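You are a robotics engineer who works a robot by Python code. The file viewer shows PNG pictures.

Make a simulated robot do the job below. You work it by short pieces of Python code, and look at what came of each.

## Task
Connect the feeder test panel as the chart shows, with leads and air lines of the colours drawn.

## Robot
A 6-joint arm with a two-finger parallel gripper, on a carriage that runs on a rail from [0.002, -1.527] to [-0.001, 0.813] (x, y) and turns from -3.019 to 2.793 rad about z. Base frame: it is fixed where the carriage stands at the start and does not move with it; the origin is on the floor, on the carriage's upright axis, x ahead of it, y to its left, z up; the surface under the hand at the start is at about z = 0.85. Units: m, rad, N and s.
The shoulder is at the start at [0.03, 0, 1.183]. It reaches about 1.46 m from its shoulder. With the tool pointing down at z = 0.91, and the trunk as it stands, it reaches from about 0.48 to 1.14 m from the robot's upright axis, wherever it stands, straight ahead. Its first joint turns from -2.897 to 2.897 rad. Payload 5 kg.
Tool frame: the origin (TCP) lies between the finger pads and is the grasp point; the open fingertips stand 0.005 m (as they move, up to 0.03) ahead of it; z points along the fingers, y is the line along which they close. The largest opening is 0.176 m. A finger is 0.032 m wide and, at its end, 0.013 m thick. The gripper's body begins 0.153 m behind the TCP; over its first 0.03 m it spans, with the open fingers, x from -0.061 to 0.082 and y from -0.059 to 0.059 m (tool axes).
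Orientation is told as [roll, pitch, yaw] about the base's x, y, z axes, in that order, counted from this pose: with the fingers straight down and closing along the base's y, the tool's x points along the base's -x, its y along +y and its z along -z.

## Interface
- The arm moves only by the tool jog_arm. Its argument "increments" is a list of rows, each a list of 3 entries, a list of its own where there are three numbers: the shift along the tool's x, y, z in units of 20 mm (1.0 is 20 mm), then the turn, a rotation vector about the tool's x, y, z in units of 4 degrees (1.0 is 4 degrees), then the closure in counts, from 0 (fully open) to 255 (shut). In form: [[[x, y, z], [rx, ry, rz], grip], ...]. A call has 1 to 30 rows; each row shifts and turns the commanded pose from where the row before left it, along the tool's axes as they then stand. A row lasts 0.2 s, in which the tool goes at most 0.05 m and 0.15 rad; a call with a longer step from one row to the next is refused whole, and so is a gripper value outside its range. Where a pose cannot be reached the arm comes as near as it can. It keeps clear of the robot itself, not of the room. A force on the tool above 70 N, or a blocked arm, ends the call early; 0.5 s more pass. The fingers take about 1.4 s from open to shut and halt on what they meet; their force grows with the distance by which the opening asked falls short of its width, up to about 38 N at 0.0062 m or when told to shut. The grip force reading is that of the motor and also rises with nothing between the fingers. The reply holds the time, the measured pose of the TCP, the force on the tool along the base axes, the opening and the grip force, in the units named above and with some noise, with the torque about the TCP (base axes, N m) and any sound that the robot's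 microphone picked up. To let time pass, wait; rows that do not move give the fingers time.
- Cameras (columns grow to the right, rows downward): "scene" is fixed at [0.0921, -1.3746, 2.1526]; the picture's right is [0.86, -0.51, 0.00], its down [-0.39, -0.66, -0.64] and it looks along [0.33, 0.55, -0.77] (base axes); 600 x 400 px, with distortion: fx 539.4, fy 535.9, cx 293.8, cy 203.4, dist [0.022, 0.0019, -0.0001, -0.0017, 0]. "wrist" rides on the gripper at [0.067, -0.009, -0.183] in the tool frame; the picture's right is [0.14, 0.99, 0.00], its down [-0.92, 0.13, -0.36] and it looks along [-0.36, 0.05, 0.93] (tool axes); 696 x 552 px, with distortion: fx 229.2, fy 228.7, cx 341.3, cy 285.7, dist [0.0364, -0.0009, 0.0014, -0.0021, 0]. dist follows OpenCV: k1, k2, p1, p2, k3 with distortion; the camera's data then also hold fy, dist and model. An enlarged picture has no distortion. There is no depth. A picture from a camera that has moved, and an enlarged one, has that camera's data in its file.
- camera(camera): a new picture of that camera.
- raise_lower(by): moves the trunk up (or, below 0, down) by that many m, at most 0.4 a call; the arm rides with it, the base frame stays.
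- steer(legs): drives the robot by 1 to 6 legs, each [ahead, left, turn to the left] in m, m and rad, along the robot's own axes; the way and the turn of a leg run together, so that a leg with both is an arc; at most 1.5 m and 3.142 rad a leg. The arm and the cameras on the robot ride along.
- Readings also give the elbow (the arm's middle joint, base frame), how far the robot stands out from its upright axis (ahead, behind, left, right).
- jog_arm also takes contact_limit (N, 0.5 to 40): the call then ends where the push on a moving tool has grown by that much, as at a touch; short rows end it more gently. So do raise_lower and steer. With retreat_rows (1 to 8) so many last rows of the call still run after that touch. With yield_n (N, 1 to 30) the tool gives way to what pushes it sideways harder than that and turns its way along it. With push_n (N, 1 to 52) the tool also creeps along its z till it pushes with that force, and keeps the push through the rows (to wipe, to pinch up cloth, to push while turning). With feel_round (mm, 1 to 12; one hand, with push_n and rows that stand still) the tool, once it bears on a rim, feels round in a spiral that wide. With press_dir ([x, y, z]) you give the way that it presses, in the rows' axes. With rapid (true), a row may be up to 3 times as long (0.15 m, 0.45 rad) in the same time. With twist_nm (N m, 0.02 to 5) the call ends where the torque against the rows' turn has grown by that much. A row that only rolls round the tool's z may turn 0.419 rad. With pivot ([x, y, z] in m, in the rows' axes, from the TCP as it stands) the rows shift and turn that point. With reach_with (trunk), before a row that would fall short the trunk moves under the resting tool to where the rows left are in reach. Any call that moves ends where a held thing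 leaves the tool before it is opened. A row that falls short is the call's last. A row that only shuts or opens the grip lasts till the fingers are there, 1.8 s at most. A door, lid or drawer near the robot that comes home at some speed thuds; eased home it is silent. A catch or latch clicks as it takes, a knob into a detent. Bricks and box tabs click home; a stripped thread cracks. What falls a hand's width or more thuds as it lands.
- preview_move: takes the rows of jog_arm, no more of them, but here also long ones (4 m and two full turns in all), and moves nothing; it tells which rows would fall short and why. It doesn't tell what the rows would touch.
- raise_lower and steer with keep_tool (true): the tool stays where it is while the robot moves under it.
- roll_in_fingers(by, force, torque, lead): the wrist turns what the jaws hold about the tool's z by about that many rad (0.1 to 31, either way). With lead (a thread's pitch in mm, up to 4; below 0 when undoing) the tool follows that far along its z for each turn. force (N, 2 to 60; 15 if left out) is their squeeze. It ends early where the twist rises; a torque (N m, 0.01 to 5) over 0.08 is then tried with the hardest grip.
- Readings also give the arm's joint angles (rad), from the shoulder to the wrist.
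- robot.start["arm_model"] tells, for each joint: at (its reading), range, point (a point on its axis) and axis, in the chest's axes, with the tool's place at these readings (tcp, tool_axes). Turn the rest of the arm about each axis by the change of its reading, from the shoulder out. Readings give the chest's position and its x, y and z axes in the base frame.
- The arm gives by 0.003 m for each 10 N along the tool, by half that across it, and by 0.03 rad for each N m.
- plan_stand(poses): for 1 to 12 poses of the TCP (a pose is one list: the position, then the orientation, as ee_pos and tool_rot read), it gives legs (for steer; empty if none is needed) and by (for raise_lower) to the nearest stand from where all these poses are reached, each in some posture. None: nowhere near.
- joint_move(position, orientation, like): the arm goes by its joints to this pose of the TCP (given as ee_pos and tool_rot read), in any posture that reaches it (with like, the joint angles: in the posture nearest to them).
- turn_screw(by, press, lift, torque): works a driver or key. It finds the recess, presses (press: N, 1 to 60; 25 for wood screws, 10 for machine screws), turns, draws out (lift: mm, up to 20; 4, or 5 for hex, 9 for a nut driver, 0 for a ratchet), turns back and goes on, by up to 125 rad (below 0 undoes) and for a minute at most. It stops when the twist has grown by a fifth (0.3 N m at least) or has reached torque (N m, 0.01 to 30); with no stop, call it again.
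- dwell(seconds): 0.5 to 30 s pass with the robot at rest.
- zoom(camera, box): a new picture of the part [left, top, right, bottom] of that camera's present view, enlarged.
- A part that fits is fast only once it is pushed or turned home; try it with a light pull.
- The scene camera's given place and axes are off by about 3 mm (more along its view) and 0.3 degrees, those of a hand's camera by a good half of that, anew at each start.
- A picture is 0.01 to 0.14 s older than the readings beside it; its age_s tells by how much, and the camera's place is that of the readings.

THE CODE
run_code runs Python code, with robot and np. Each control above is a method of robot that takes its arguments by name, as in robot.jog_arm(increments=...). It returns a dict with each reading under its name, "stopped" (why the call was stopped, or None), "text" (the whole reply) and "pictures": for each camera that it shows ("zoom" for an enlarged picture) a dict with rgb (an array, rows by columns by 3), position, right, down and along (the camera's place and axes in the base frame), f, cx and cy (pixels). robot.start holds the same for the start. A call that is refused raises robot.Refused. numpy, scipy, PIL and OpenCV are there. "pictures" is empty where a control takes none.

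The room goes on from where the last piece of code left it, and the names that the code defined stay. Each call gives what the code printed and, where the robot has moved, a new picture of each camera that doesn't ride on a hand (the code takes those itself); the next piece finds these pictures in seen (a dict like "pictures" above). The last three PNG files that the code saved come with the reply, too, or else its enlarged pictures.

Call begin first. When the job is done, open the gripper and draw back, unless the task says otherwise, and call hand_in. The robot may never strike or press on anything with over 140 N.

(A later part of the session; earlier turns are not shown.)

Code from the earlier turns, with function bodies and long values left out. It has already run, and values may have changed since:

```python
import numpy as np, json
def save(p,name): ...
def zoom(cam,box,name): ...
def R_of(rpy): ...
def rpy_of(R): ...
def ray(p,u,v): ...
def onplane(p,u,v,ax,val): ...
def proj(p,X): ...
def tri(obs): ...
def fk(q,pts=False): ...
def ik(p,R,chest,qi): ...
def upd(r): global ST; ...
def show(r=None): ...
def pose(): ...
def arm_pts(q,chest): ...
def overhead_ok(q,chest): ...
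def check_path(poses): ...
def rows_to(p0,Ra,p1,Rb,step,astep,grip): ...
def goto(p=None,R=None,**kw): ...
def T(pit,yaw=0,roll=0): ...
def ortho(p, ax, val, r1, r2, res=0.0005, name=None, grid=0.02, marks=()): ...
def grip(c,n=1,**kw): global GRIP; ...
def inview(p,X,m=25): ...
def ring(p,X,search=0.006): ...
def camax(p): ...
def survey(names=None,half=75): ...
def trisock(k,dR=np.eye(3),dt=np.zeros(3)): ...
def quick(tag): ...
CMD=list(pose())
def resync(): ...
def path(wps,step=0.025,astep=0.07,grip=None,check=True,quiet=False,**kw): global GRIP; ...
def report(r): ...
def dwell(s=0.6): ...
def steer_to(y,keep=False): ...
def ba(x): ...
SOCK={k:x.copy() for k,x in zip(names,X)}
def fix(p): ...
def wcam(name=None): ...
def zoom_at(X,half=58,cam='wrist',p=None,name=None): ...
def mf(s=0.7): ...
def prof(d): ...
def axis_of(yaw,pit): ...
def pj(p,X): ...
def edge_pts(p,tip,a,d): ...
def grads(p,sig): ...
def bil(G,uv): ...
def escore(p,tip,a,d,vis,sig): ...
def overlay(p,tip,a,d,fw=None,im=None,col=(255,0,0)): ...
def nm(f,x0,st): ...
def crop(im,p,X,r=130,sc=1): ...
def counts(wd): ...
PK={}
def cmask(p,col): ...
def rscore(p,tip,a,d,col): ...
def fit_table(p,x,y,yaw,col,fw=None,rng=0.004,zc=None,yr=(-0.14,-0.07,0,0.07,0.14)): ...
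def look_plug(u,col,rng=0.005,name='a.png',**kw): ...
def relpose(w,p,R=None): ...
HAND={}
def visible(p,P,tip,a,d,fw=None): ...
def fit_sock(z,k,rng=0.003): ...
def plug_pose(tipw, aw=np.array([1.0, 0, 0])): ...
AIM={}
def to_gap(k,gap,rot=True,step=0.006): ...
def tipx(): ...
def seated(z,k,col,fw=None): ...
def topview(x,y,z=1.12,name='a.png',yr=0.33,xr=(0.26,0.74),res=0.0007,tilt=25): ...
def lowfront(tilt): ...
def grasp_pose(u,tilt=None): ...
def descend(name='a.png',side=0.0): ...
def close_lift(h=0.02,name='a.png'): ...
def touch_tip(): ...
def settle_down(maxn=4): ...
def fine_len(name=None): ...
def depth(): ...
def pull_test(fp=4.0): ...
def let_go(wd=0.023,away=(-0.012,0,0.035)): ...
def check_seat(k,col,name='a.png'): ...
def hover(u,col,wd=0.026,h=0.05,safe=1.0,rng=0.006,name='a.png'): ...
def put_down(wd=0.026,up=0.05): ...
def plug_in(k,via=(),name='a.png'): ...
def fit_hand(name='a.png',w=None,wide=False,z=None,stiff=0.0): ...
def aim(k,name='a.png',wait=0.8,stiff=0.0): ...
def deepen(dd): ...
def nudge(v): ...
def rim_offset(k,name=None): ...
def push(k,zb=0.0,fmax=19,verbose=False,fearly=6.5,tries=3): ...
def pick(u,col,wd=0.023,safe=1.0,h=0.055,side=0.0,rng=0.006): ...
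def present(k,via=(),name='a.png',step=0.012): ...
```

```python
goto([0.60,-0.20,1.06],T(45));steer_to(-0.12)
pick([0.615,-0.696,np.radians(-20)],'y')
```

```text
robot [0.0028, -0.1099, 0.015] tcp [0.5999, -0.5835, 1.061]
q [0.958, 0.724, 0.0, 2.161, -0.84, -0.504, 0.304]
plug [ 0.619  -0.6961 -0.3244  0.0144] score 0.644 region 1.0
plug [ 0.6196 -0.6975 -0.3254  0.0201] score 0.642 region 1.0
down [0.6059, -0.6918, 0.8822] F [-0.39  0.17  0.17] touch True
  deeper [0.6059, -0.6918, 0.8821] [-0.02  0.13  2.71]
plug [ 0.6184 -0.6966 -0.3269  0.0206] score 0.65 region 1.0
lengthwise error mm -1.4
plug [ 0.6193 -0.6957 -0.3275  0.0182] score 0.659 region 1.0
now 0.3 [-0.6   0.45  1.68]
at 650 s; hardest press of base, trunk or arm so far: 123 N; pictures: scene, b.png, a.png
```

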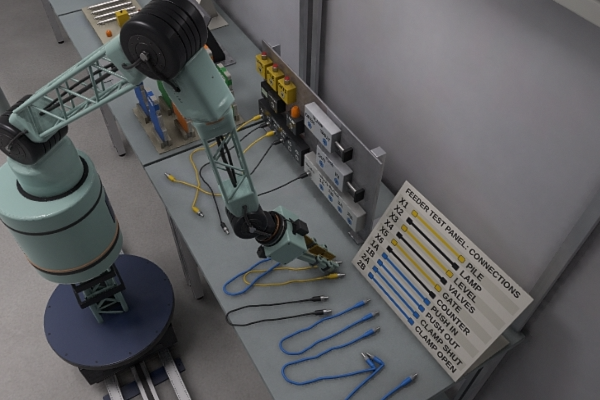

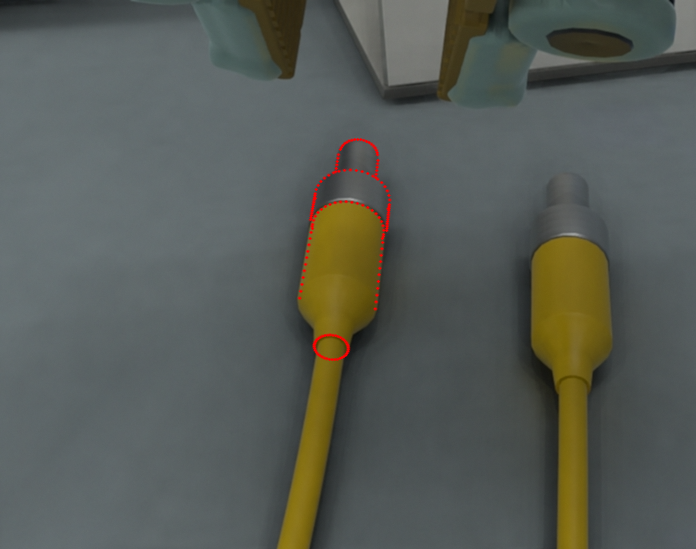

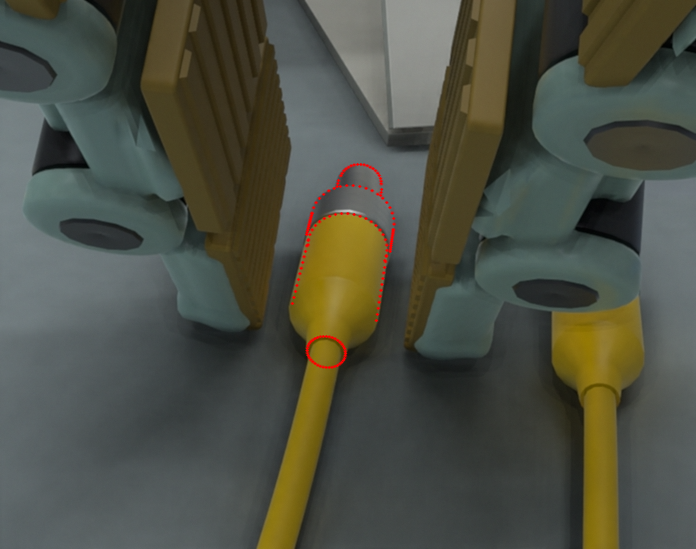

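```python
close_lift(name=None)
path([([0.605,-0.74,0.95],T(42,-20)),([0.61,-0.83,1.0],T(44,-15))],step=0.010);dwell(0.6);zoom('scene',[200,220,410,360],'b.png')
path([([0.60,-0.78,1.12],T(48,-5)),([0.59,-0.72,1.25],T(50))],step=0.012);dwell(0.6);zoom('scene',[180,160,450,340],'a.png');
```

```text
table by touch 1.0
closed w 0.0141 gf 37.5 F [ 0.03 -0.26  2.86]
lifted w 0.0141 F [-0.03 -0.07 -0.31]
hand: dpitch 0.7 tip [-0.0201  0.0002  0.0485] yaw,pitch [-18.1   0.4] score 0.69
at 664 s; hardest press of base, trunk or arm so far: 123 N; pictures: scene, b.png, a.png
```

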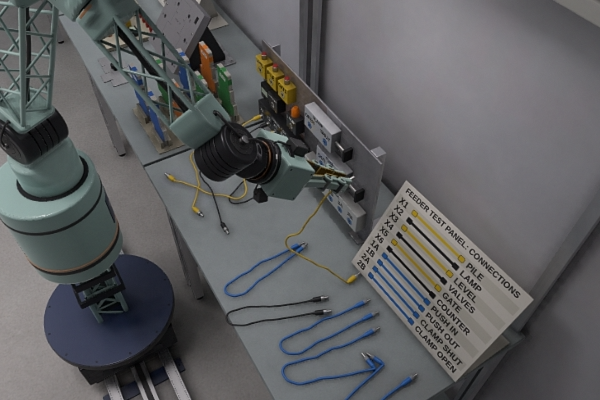

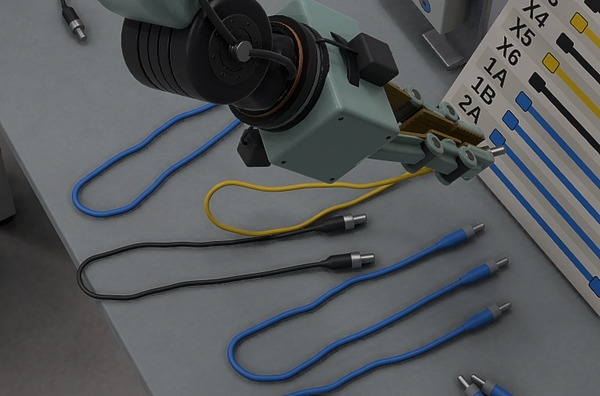

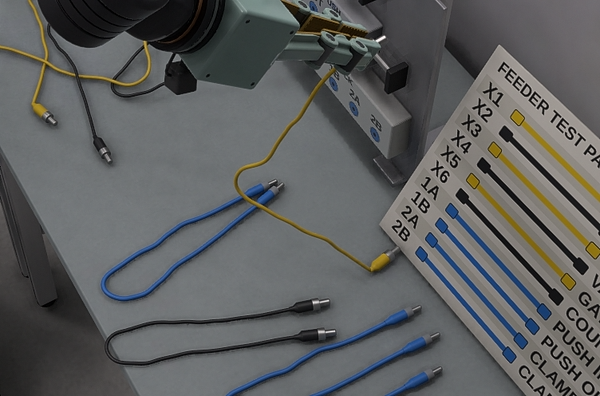

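```python
path([([0.63,-0.73,1.36],T(50)),([0.64,-0.73,1.46],T(50)),([0.56,-0.73,1.46],T(50))],step=0.009);dwell(1.0)
steer_to(0.05);dwell(1.5);steer_to(0.17,keep=True)
path([([0.555,-0.53,1.43],T(50)),([0.555,-0.53,1.395],T(50))],step=0.006);dwell(1.0)
zoom('scene',[150,60,390,310],'b.png')
path([([0.54,-0.44,1.35],T(50)),([0.52,-0.35,1.27],T(50)),([0.52,-0.27,1.18],T(47)),([0.55,-0.26,1.09],T(44)),([0.595,-0.29,1.02],T(42))],step=0.010);dwell(0.6)
zoom('scene',[150,120,360,260],'a.png');
```

```text
robot [0.0019, 0.0494, 0.017] tcp [0.5609, -0.5698, 1.4597]
robot [0.0025, 0.1686, 0.013] tcp [0.5619, -0.5705, 1.4598]
at 699 s; hardest press of base, trunk or arm so far: 123 N; pictures: scene, b.png, a.png
```

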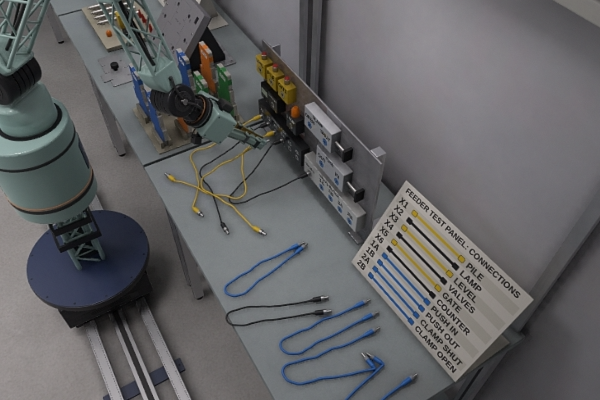

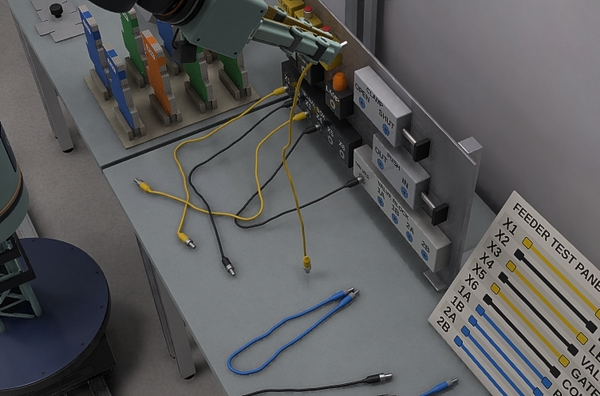

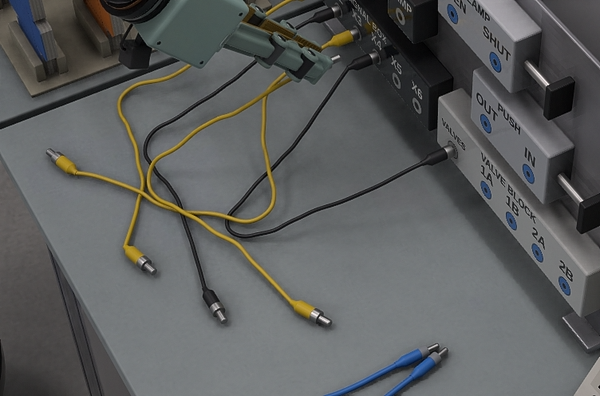

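```python
deepen(0.0003)
plug_in('X5',via=[[0.615,-0.298,0.99]])
```

```text
hand: dpitch -0.3 tip [-0.0205  0.0002  0.0487] yaw,pitch [0.  0.4] score 0.63
aim X5: seen-known [ 0.  -0.4  0.1] score 0.6 socket-tip mm [22.4  1.1 -1. ]
hand: dpitch -0.2 tip [-0.0206  0.      0.0487] yaw,pitch [-0.4  0.2] score 0.67
aim X5: seen-known [ 0.  -1.1 -0.6] score 0.61 socket-tip mm [ 5.9 -1.   0.2]
hand: dpitch -0.0 tip [-0.0206  0.0001  0.0487] yaw,pitch [-0.3  0.2] score 0.68
aim X5: seen-known [ 0.   0.  -1.4] score 0.61 socket-tip mm [ 6.5  0.5 -1.3]
hand: dpitch -0.1 tip [-0.0206  0.0001  0.0487] yaw,pitch [-0.2  0.4] score 0.68
aim X5: seen-known [ 0.  -0.  -0.1] score 0.61 socket-tip mm [ 6.2  0.4 -0.1]
[12.3  0.9 -0.9] F[-9.6  0.5  0.1] ['heard: snap']
[14.1  0.4 -1.4] F[-9.8  0.4  0.6] 
[13.6 -0.5 -0.4] F[-12.4  -0.4   1.2] 
[14.3 -0.4 -0.3] F[-17.7   0.4   1.5] 
pull: [14.1  0.5 -0.1] F[-1.  -0.6 -0.1] | [14.4  0.4 -0.4] F[ 3.2  0.4 -0.4] | [12.7  0.8  0.1] F[7.3 0.1 0.6] HOLDS
released [-0.35  0.17  0.01] [-0.13 -0.01 -0.06]
seat X5 [0.0138 0.0006 0.0054 0.0238] 0.68
at 730 s; hardest press of base, trunk or arm so far: 123 N; pictures: scene, b.png, a.png
```

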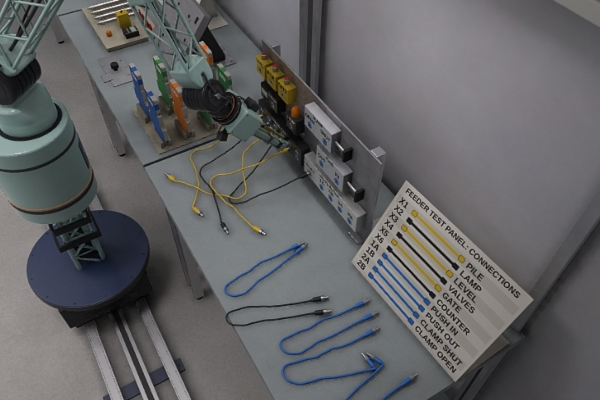

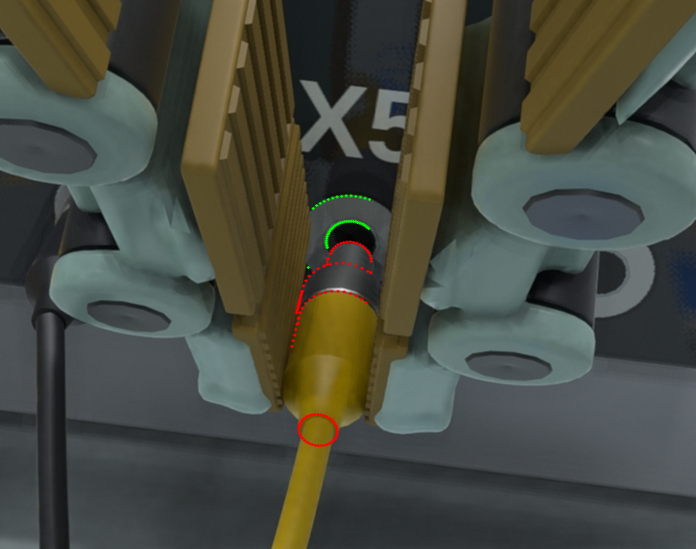

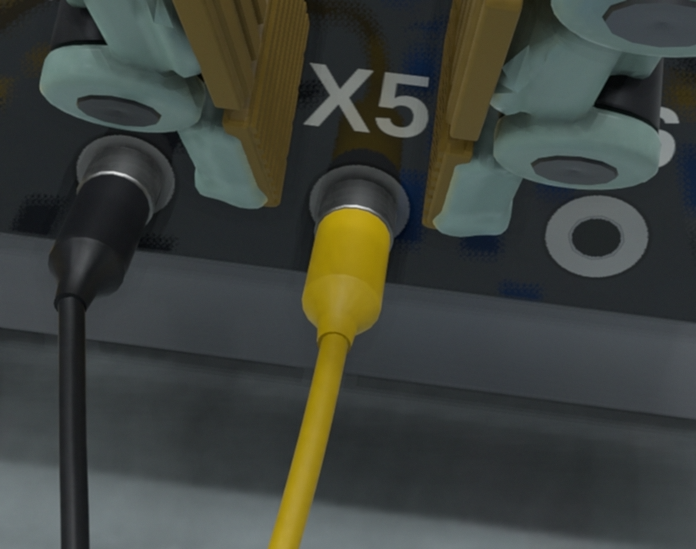

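```python
goto([0.59,-0.34,1.06],T(45));steer_to(-0.22)
pick([0.521,-0.772,np.radians(-21)],'k')
```

```text
robot [-0.0006, -0.2203, 0.024] tcp [0.5937, -0.7262, 1.0598]
q [1.059, 0.681, 0.0, 2.337, -0.785, -0.606, 0.138]
plug [ 0.5244 -0.775  -0.3058  0.0191] score 0.61 region 1.0
plug [ 0.5239 -0.7741 -0.3061  0.0168] score 0.568 region 0.99
down [0.5102, -0.7719, 0.8818] F [0.06 0.69 0.78] touch True
  deeper [0.5102, -0.7719, 0.8818] [0.29 0.03 0.69]
  deeper [0.5105, -0.7721, 0.8817] [-1.11  0.73  2.85]
plug [ 0.5239 -0.7738 -0.3081  0.0162] score 0.576 region 0.95
lengthwise error mm -2.3
plug [ 0.526  -0.7745 -0.3075  0.0224] score 0.582 region 0.93
now 0.4 [-0.83 -0.06  1.01]
at 748 s; hardest press of base, trunk or arm so far: 123 N; pictures: scene, b.png, a.png
```

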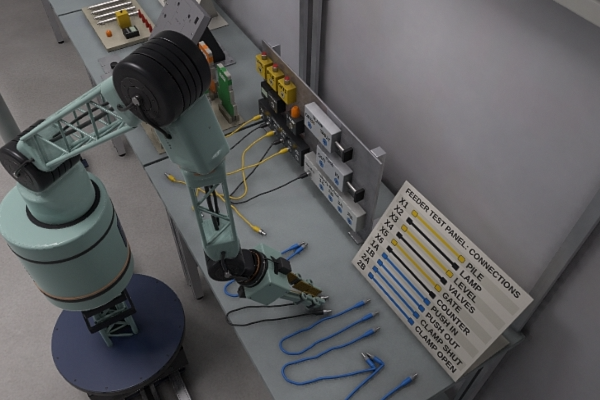

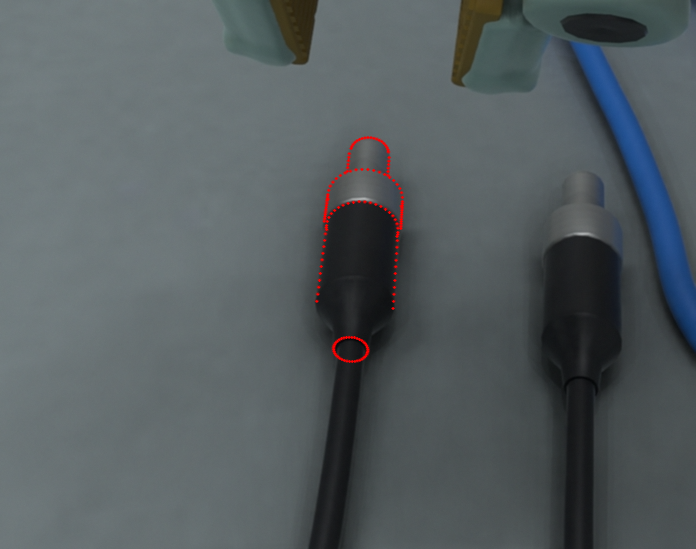

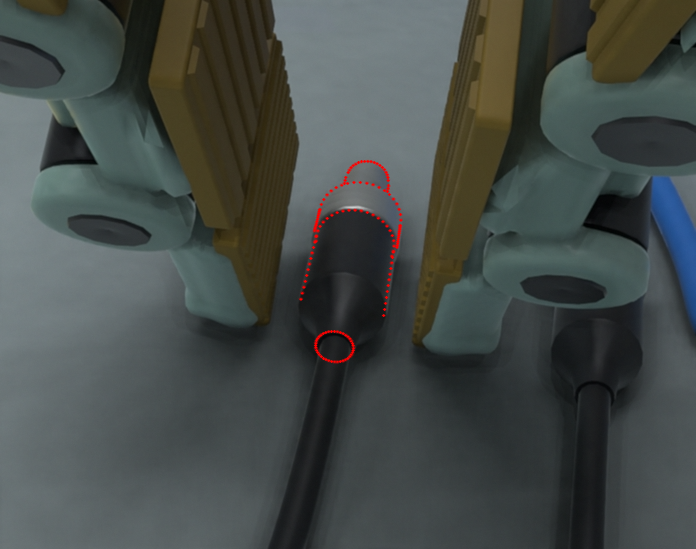

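```python
close_lift(name=None)
path([([0.51,-0.76,1.0],T(44,-10)),([0.51,-0.76,1.2],T(48)),([0.54,-0.78,1.45],T(50))],step=0.012);dwell(1.0)
steer_to(0.0);dwell(1.0);steer_to(0.14,keep=True)
path([([0.655,-0.53,1.44],T(50)),([0.655,-0.53,1.39],T(50))],step=0.006);dwell(1.0)
zoom('scene',[170,60,410,310],'b.png')
path([([0.59,-0.47,1.345],T(50)),([0.54,-0.41,1.26],T(50)),([0.52,-0.36,1.17],T(47)),([0.55,-0.345,1.09],T(44)),([0.595,-0.344,1.02],T(42))],step=0.010);dwell(0.6)
zoom('scene',[150,120,360,260],'a.png');
```

```text
table by touch 2.6
closed w 0.0139 gf 37.9 F [0.24 0.01 0.17]
lifted w 0.0139 F [ 0.19  0.31 -0.14]
hand: dpitch 0.7 tip [-0.0207  0.0002  0.0482] yaw,pitch [-17.4   0.7] score 0.65
robot [0.0036, -0.0006, 0.021] tcp [0.5401, -0.5559, 1.4518]
robot [0.0018, 0.1356, 0.023] tcp [0.5417, -0.5579, 1.4515]
at 791 s; hardest press of base, trunk or arm so far: 123 N; pictures: scene, b.png, a.png
```

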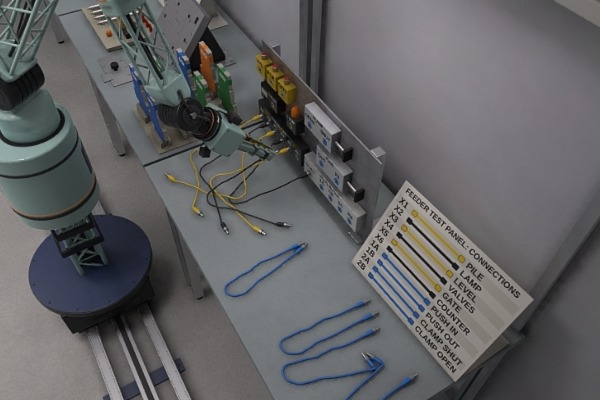

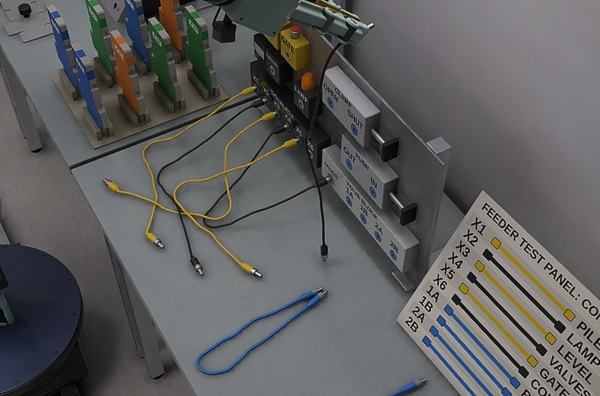

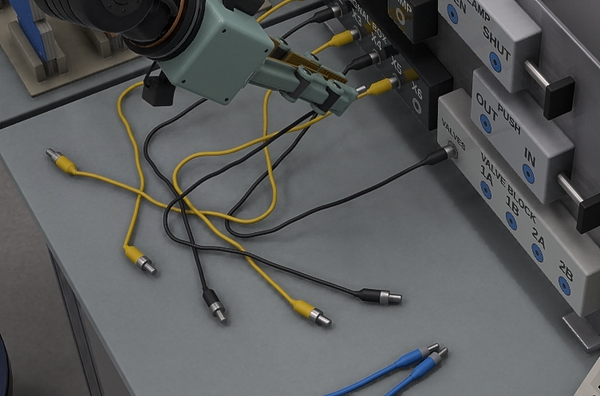

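```python
deepen(0.0003)
if plug_in('X6',via=[[0.615,-0.344,0.99]]):
    w=topview(0.52,-0.36,1.15,'c.png',tilt=18,yr=0.33,xr=(0.28,0.74),res=0.0007)
```

```text
hand: dpitch -0.1 tip [-0.0208  0.0001  0.0484] yaw,pitch [-0.   0.2] score 0.61
aim X6: seen-known [ 0.  -0.1  1.5] score 0.6 socket-tip mm [21.4  0.7 -0.5]
hand: dpitch -0.2 tip [-0.0209 -0.      0.0483] yaw,pitch [-0.1  0.6] score 0.63
aim X6: seen-known [ 0.   0.3 -0.1] score 0.6 socket-tip mm [5.  0.5 0.2]
hand: dpitch -0.1 tip [-0.0209 -0.0001  0.0482] yaw,pitch [-0.2  0.6] score 0.63
aim X6: seen-known [ 0.   0.3 -0.1] score 0.62 socket-tip mm [5.  0.5 0.1]
hand: dpitch 0.1 tip [-0.021  -0.0001  0.0482] yaw,pitch [-0.2  0.5] score 0.62
aim X6: seen-known [ 0.  -0.1  0. ] score 0.6 socket-tip mm [ 5.9 -0.  -0.8]
hand: dpitch 0.0 tip [-0.0209 -0.0001  0.0482] yaw,pitch [-0.2  0.4] score 0.63
aim X6: seen-known [ 0.   1.  -1.5] score 0.61 socket-tip mm [6.2 0.  0.1]
[13.4 -1.3  1.2] F[-7.9 -0.5 -0.8] ['heard: snap']
[14.3  1.1  1.4] F[-8.8 -0.1 -0.4] 
[13.2 -1.4  1.8] F[-10.5  -0.1   0.4] 
[14.4 -1.4  1.1] F[-16.2  -0.2   2.1] 
pull: [12.8 -0.7  2.7] F[-2.2  0.6 -1. ] | [13.  -0.5  2.3] F[ 3.2  1.3 -0.5] | [13.7 -1.   1.8] F[ 5.5  0.2 -0.5] HOLDS
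released [-0.3  -0.34 -0.04] [-0.03  0.12  0.13]
seat X6 [ 0.0126 -0.0012  0.0103  0.0194] 0.6
at 826 s; hardest press of base, trunk or arm so far: 123 N; pictures: scene, b.png, a.png, c.png
```

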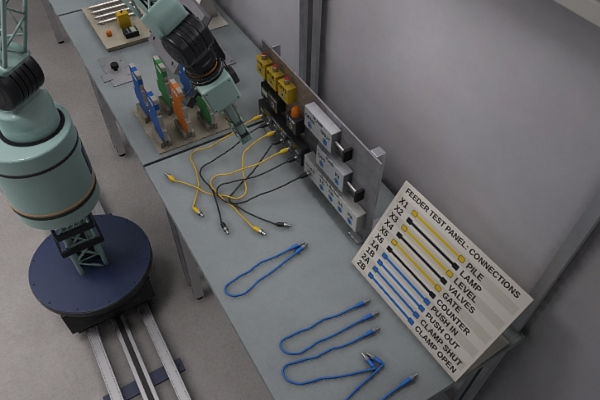

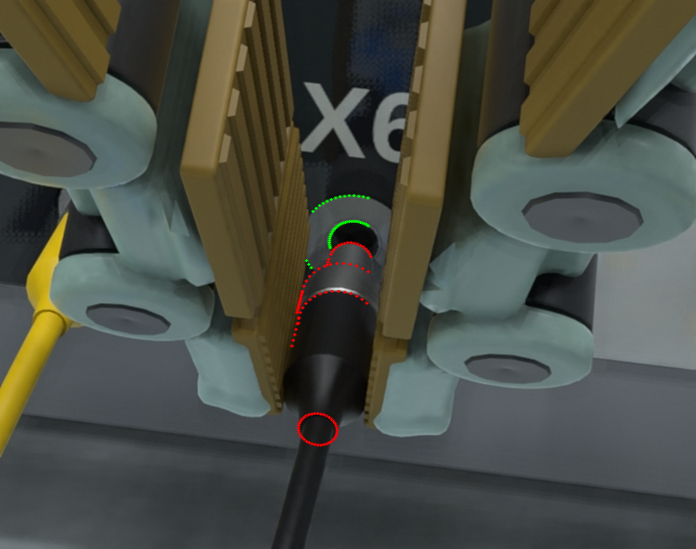

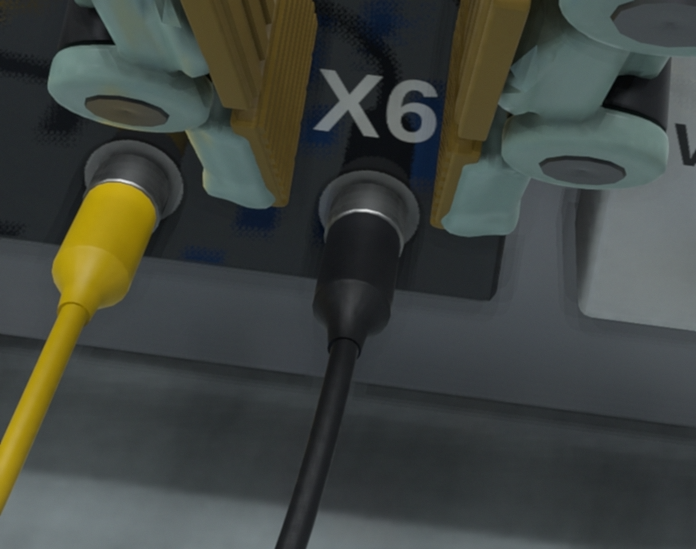

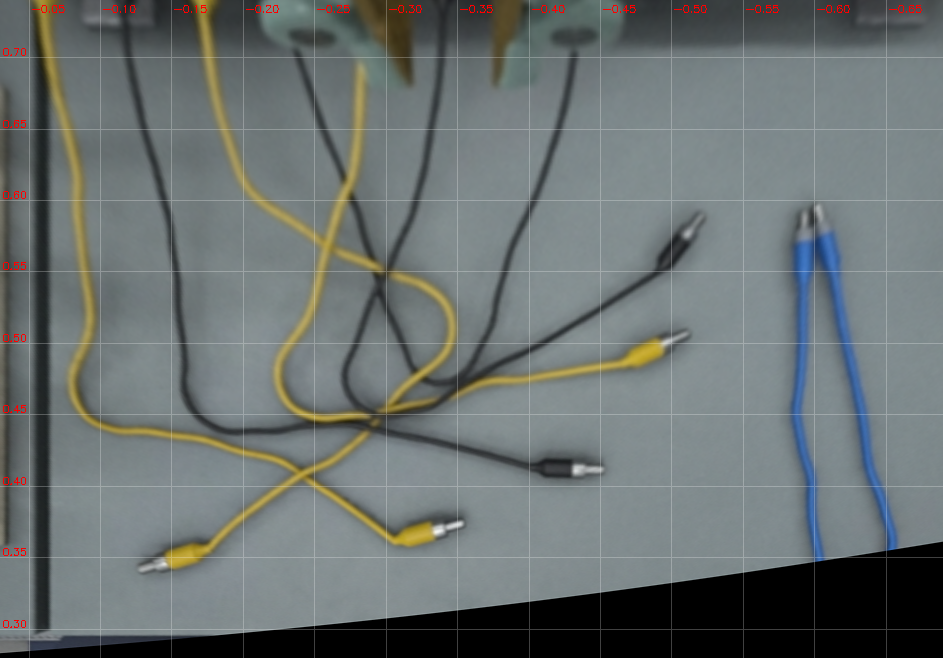

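```python
goto([0.54,-0.40,1.10],T(45));steer_to(0.2,keep=True)
pick([0.565,-0.502,np.radians(-40)],'k')
```

```text
robot [-0.0017, 0.2021, 0.021] tcp [0.5403, -0.3996, 1.098]
q [1.021, 0.744, 0.0, 2.073, -0.511, -0.4, 0.241]
plug [ 0.5609 -0.5002 -0.6531  0.0086] score 0.636 region 1.0
plug [ 0.5646 -0.5007 -0.657   0.0179] score 0.647 region 0.99
down [0.5504, -0.4905, 0.8817] F [ 0.07  0.46 -0.07] touch True
  deeper [0.5504, -0.4905, 0.8816] [ 0.36 -0.01  3.13]
  eased [0.11 0.25 2.81] [0.5504, -0.4905, 0.8816]
plug [ 0.5648 -0.5011 -0.6563  0.0176] score 0.667 region 0.95
lengthwise error mm 0.5
at 843 s; hardest press of base, trunk or arm so far: 123 N; pictures: scene, b.png, a.png
```

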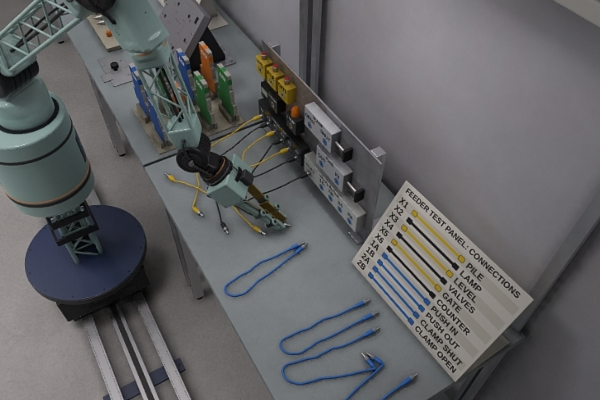

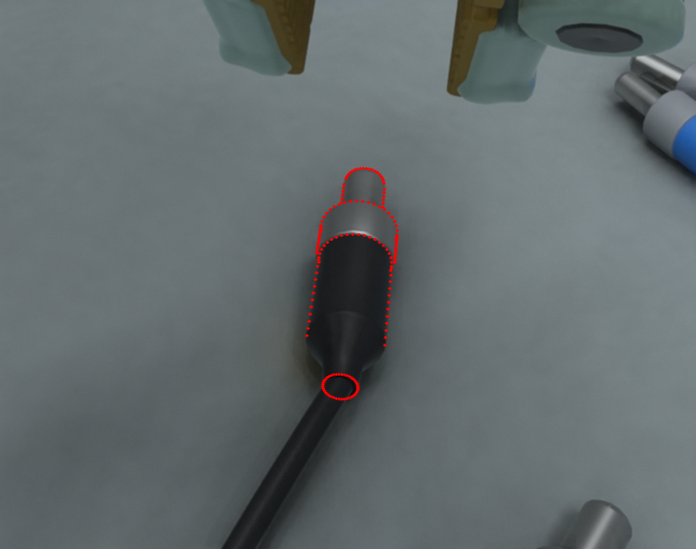

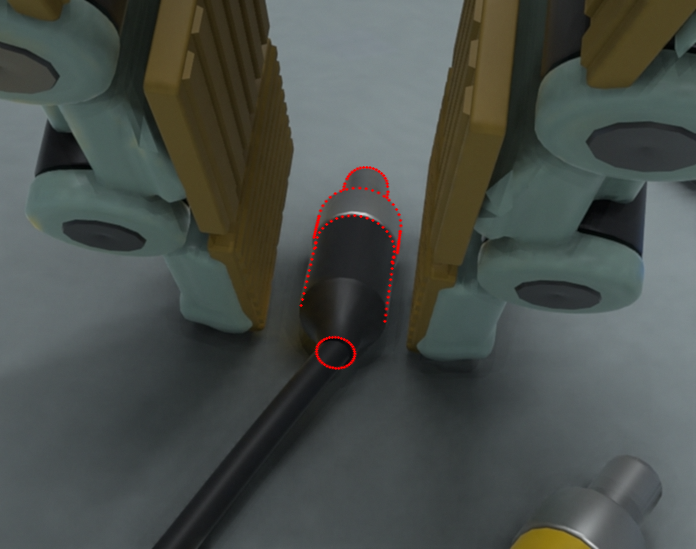

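```python
close_lift(name=None);deepen(0.0003)
path([([0.55,-0.47,0.98],T(46,-20)),([0.56,-0.38,1.15],T(48,0))],step=0.012);steer_to(0.28,keep=True)
path([([0.58,-0.21,1.13],T(44,0))],step=0.012);dwell(0.5)
zoom('scene',[150,70,360,250],'c.png')
plug_in('COUNTER')
```

```text
table by touch 1.5
closed w 0.0141 gf 37.6 F [-0.18 -0.09  0.21]
lifted w 0.0141 F [ 0.03 -0.07 -0.18]
hand: dpitch 0.6 tip [-0.0209  0.0001  0.0483] yaw,pitch [-37.7   0.5] score 0.74
robot [-0.0012, 0.2822, 0.022] tcp [0.5583, -0.3842, 1.1513]
hand: dpitch 0.2 tip [-0.021   0.      0.0486] yaw,pitch [-0.   0.2] score 0.59
aim COUNTER: seen-known [ 0.  -0.1  0. ] score 0.62 socket-tip mm [20.  -1.4 -1.3]
hand: dpitch -0.5 tip [-0.0212 -0.      0.0484] yaw,pitch [-0.1 -0. ] score 0.58
aim COUNTER: seen-known [0.  1.3 0.9] score 0.61 socket-tip mm [6.6 0.4 0.2]
[12.6 -2.6 -0.3] F[-8.9  1.   1.6] ['heard: snap']
[13.  -1.6 -1.2] F[-11.7   0.8   2.3] 
[13.2 -2.5 -0.2] F[-12.3   0.1   2.2] 
[15.  -2.2 -0.7] F[-15.1   0.1   2.5] 
pull: [15.5 -1.5 -0.4] F[-1.4  1.4 -1.3] | [15.  -1.8 -1.5] F[ 2.4  1.4 -1.2] | [13.2 -1.9 -1.5] F[ 4.2  1.8 -0.6] HOLDS
released [ 0.07 -0.31  0.29] [ 0.14 -0.07  0.04]
seat COUNTER [ 0.0154 -0.0012  0.0065  0.0551] 0.49
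at 887 s; hardest press of base, trunk or arm so far: 123 N; pictures: scene, c.png, b.png, a.png
```

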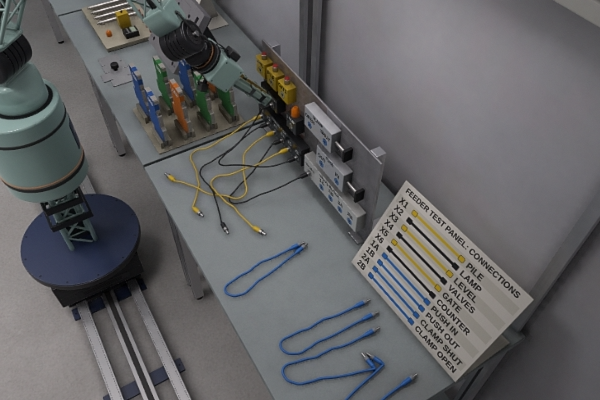

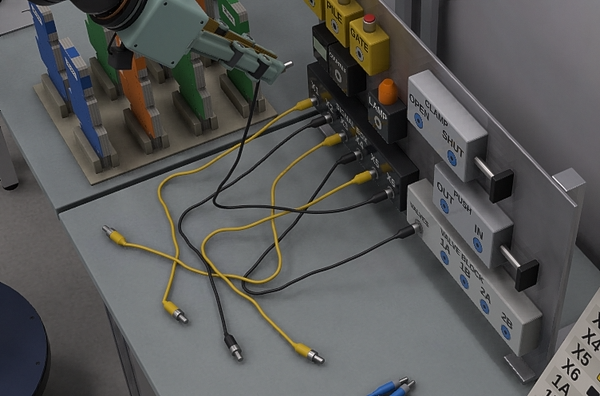

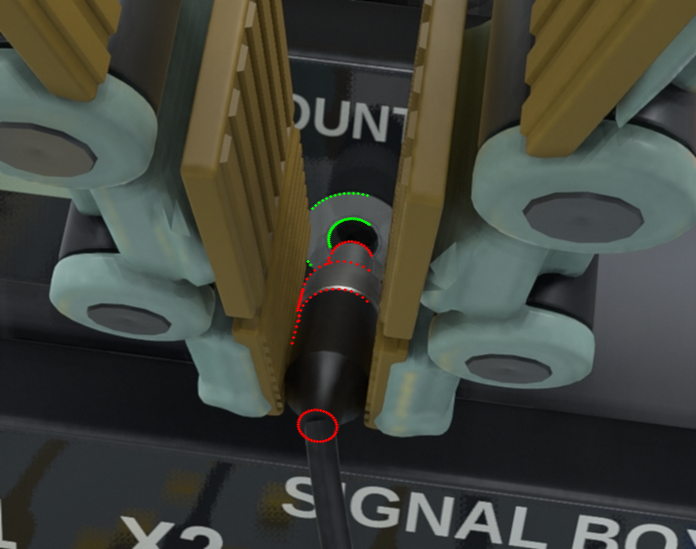

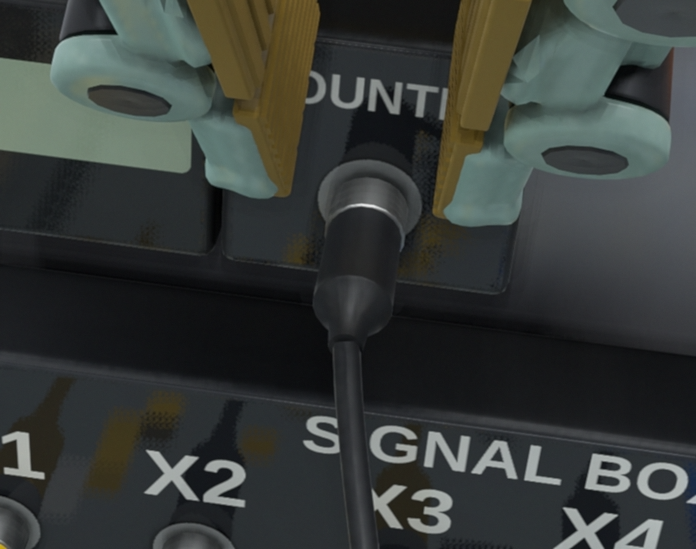

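```python
goto([0.56,-0.24,1.13],T(45));goto([0.48,-0.36,1.08],T(46,-20))
pick([0.412,-0.422,np.radians(-92)],'k',safe=1.02)
```

```text
q [0.897, 0.717, 0.0, 2.189, 0.981, -0.546, -0.305]
plug [ 0.4105 -0.4218 -1.6015  0.0202] score 0.65 region 0.97
plug [ 0.4106 -0.4219 -1.6037  0.0208] score 0.659 region 1.0
down [0.4113, -0.4071, 0.883] F [0.03 0.35 0.25] touch True
  deeper [0.4111, -0.4075, 0.8828] [0.99 0.65 2.52]
plug [ 0.411  -0.4205 -1.6052  0.0161] score 0.673 region 1.0
lengthwise error mm -2.7
plug [ 0.4102 -0.4205 -1.6025  0.0175] score 0.671 region 1.0
now 0.2 [-0.16  0.01  3.44]
at 907 s; hardest press of base, trunk or arm so far: 123 N; pictures: scene, b.png, a.png
```

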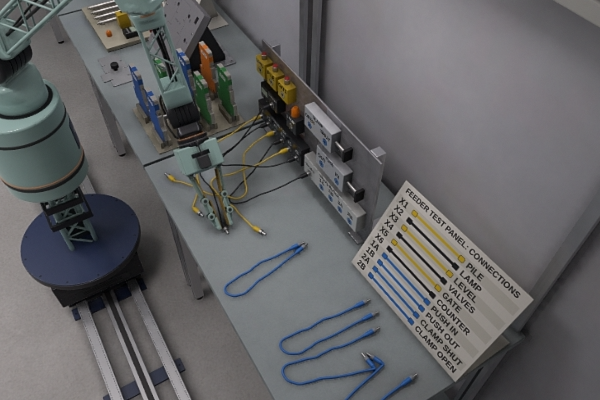

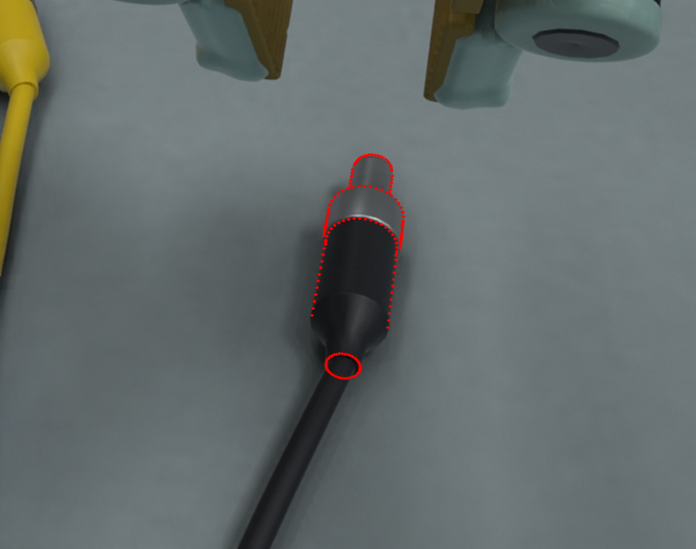

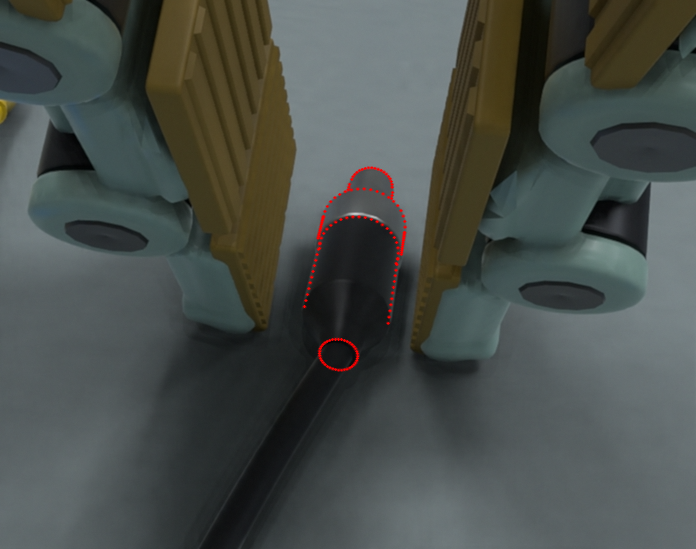

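```python
close_lift(name=None);deepen(0.0003)
path([([0.36,-0.38,0.94],T(43,-85)),([0.36,-0.33,1.04],T(48,-60)),([0.44,-0.30,1.14],T(50,-25)),([0.56,-0.305,1.13],T(46,0))],step=0.010,astep=0.05);print(mf(0.6))
zoom('scene',[150,70,360,250],'a.png');wcam('b.png');
```

```text
table by touch 1.6
closed w 0.0141 gf 37.8 F [0.21 0.24 0.29]
lifted w 0.0141 F [ 0.12  0.14 -0.03]
hand: dpitch 0.5 tip [-0.0206  0.0005  0.048 ] yaw,pitch [-90.8   0.6] score 0.73
[-0.14  0.41 -0.26]
at 921 s; hardest press of base, trunk or arm so far: 123 N; pictures: scene, a.png, b.png
```

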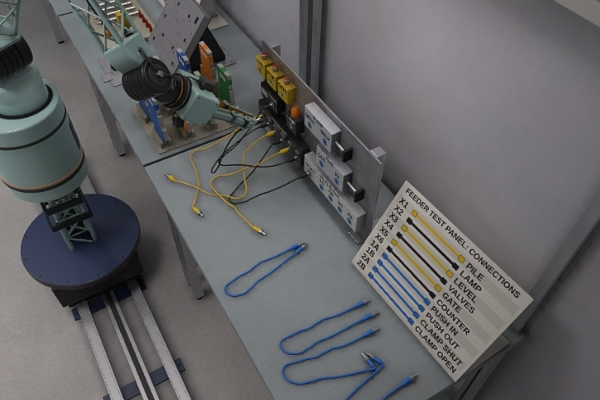

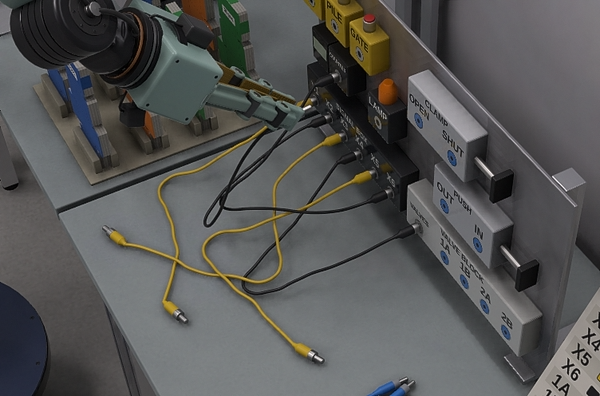

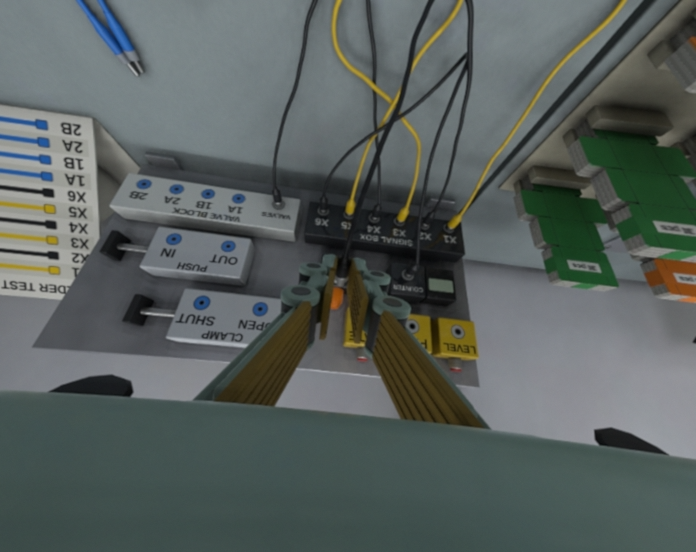

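```python
plug_in('LAMP')
```

```text
hand: dpitch 0.0 tip [-0.0207  0.0002  0.0482] yaw,pitch [0.1 0.4] score 0.61
aim LAMP: seen-known [ 0.  -0.6  0.9] score 0.61 socket-tip mm [23.2 -0.5 -3.1]
hand: dpitch -0.2 tip [-0.0209  0.0002  0.0482] yaw,pitch [ 0.2 -0.1] score 0.64
aim LAMP: seen-known [0.  0.2 0.1] score 0.61 socket-tip mm [6.4 0.2 1.2]
hand: dpitch -0.0 tip [-0.0209  0.0002  0.0482] yaw,pitch [ 0.2 -0. ] score 0.64
aim LAMP: seen-known [ 0.  -1.  -0.2] score 0.61 socket-tip mm [ 7.3  0.3 -0.3]
[14.2 -0.   1.2] F[-11.3   2.2  -3.2] 
[14.5  0.6  0.7] F[-12.5   0.2  -1.9] 
[15.2  1.4  0.1] F[-14.8   1.3  -2.6] 
[15.1  0.3  1.2] F[-17.9  -0.4  -0.8] 
pull: [15.7 -0.   1. ] F[-1.  -0.4 -4.8] | [15.  -0.   1.5] F[ 1.  -0.2 -3.4] | [12.9  1.4  2.8] F[ 4.3 -1.  -1.7] HOLDS
released [-0.01  0.31  0.02] [-0.02 -0.61 -0.26]
seat LAMP [0.0136 0.001  0.0111 0.014 ] 0.51
at 952 s; hardest press of base, trunk or arm so far: 123 N; pictures: scene, b.png, a.png
```

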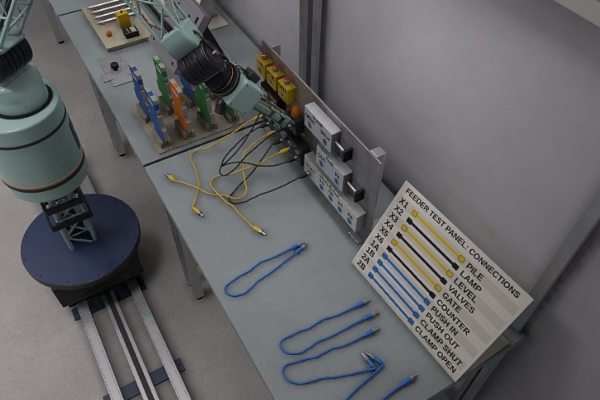

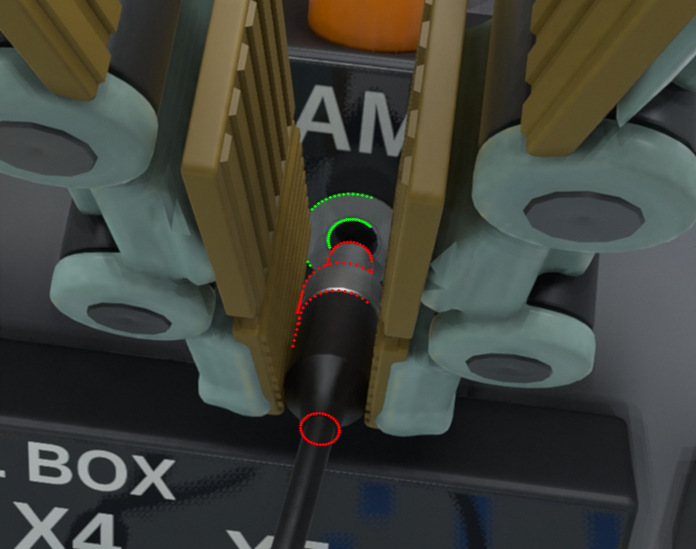

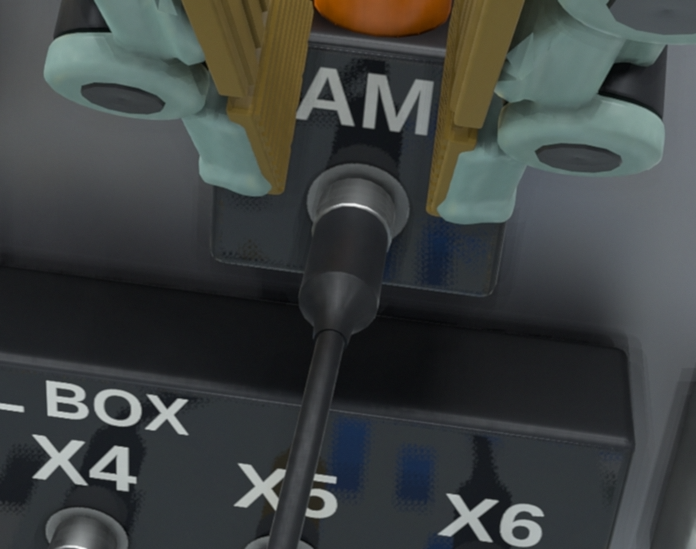

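```python
goto([0.58,-0.36,1.14],T(45));goto([0.52,-0.45,1.08],T(47,-20))
pick([0.493,-0.484,np.radians(-72)],'y',safe=1.02)
```

```text
q [0.976, 0.747, 0.0, 2.049, 0.51, -0.375, -0.246]
plug [ 0.4923 -0.4839 -1.138   0.021 ] score 0.672 region 1.0
plug [ 0.492  -0.4842 -1.1393  0.0191] score 0.699 region 1.0
down [0.486, -0.4706, 0.8821] F [-0.12  0.36  0.26] touch True
  deeper [0.486, -0.4706, 0.882] [-0.17  0.37  2.24]
plug [ 0.4915 -0.4815 -1.1406  0.0163] score 0.71 region 1.0
lengthwise error mm -1.9
plug [ 0.4918 -0.4825 -1.1412  0.0174] score 0.711 region 1.0
now 0.2 [-0.65  0.89  2.42]
at 970 s; hardest press of base, trunk or arm so far: 123 N; pictures: scene, b.png, a.png
```

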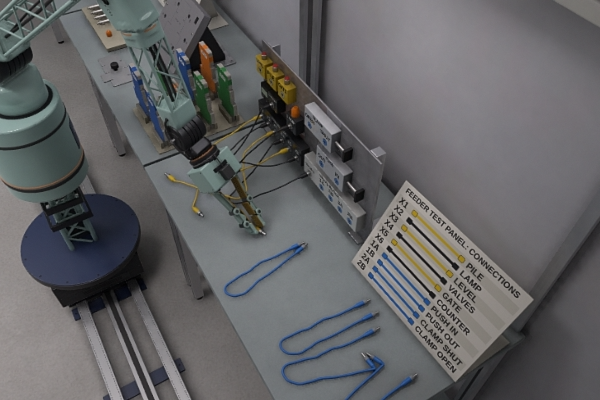

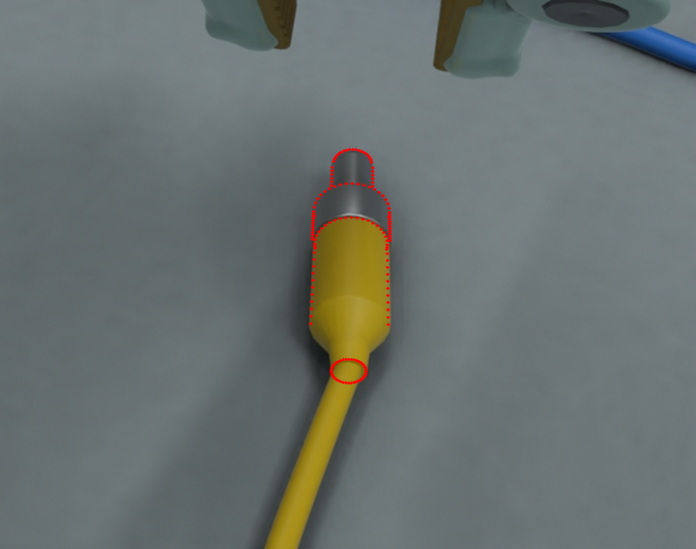

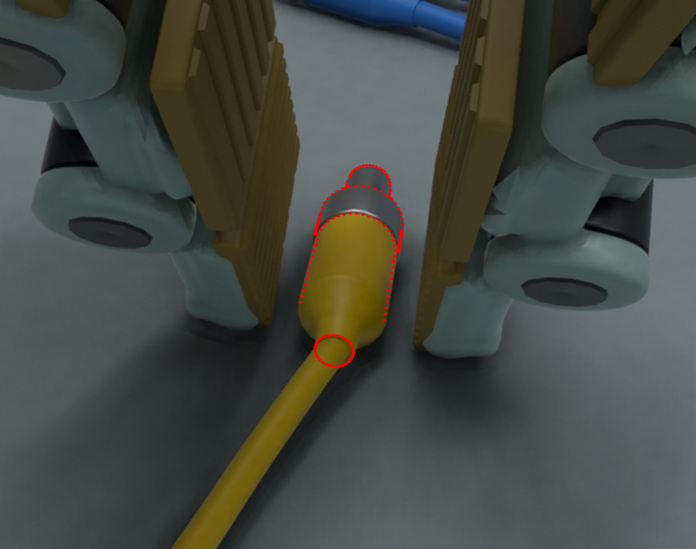

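```python
close_lift(name=None);deepen(0.0003)
path([([0.46,-0.43,0.95],T(46,-45)),([0.45,-0.35,1.06],T(50,-15)),([0.52,-0.29,1.14],T(47,0)),([0.59,-0.26,1.15],T(42,0))],step=0.010,astep=0.05);f=mf(0.6);print(f)
zoom('scene',[150,50,380,250],'c.png')
if np.linalg.norm(f)<2: plug_in('GATE')
```

```text
table by touch 0.9
closed w 0.0136 gf 37.4 F [ 0.28 -0.01  2.68]
lifted w 0.0136 F [ 0.08 -0.3  -0.18]
hand: dpitch 0.2 tip [-0.0202 -0.      0.0481] yaw,pitch [-65.    0.9] score 0.71
[ 0.3  -0.16 -0.07]
hand: dpitch -0.0 tip [-0.0203 -0.0008  0.0484] yaw,pitch [-1.2  0.3] score 0.56
aim GATE: seen-known [ 0.  -0.4 -0.4] score 0.58 socket-tip mm [20.4  3.6 -0.8]
hand: dpitch -0.2 tip [-0.0204 -0.0002  0.0482] yaw,pitch [ 0.6 -0.1] score 0.54
aim GATE: seen-known [0.  0.3 0.1] score 0.55 socket-tip mm [ 6.5 -1.3 -1.2]
hand: dpitch 0.0 tip [-0.0204 -0.0002  0.0482] yaw,pitch [ 0.5 -0.1] score 0.56
aim GATE: seen-known [ 0.  -0.6 -1.4] score 0.57 socket-tip mm [6.1 0.4 0.6]
hand: dpitch -0.1 tip [-0.0204 -0.0002  0.0482] yaw,pitch [ 0.6 -0.1] score 0.55
aim GATE: seen-known [ 0.  -0.6 -1.4] score 0.57 socket-tip mm [6.2 0.4 0.6]
hand: dpitch -0.0 tip [-0.0204 -0.0002  0.0481] yaw,pitch [0.5 0. ] score 0.54
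aim GATE: seen-known [ 0.   0.1 -0.9] score 0.57 socket-tip mm [ 8.6  0.  -1.1]
Traceback (most recent call last):
  File "code85", line 5, in <module>
    if np.linalg.norm(f)<2: plug_in('GATE')
                            ~~~~~~~^^^^^^^^
  File "code65", line 4, in plug_in
    assert AIM['sc']>0.3 and HAND['sc']>0.45 and np.linalg.norm(e[1:])<0.001,'poor aim'
           ^^^^^^^^^^^^^^^^^^^^^^^^^^^^^^^^^^^^^^^^^^^^^^^^^^^^^^^^^^^^^^^^^
AssertionError: poor aim
at 991 s; hardest press of base, trunk or arm so far: 123 N; pictures: scene, c.png, b.png
```

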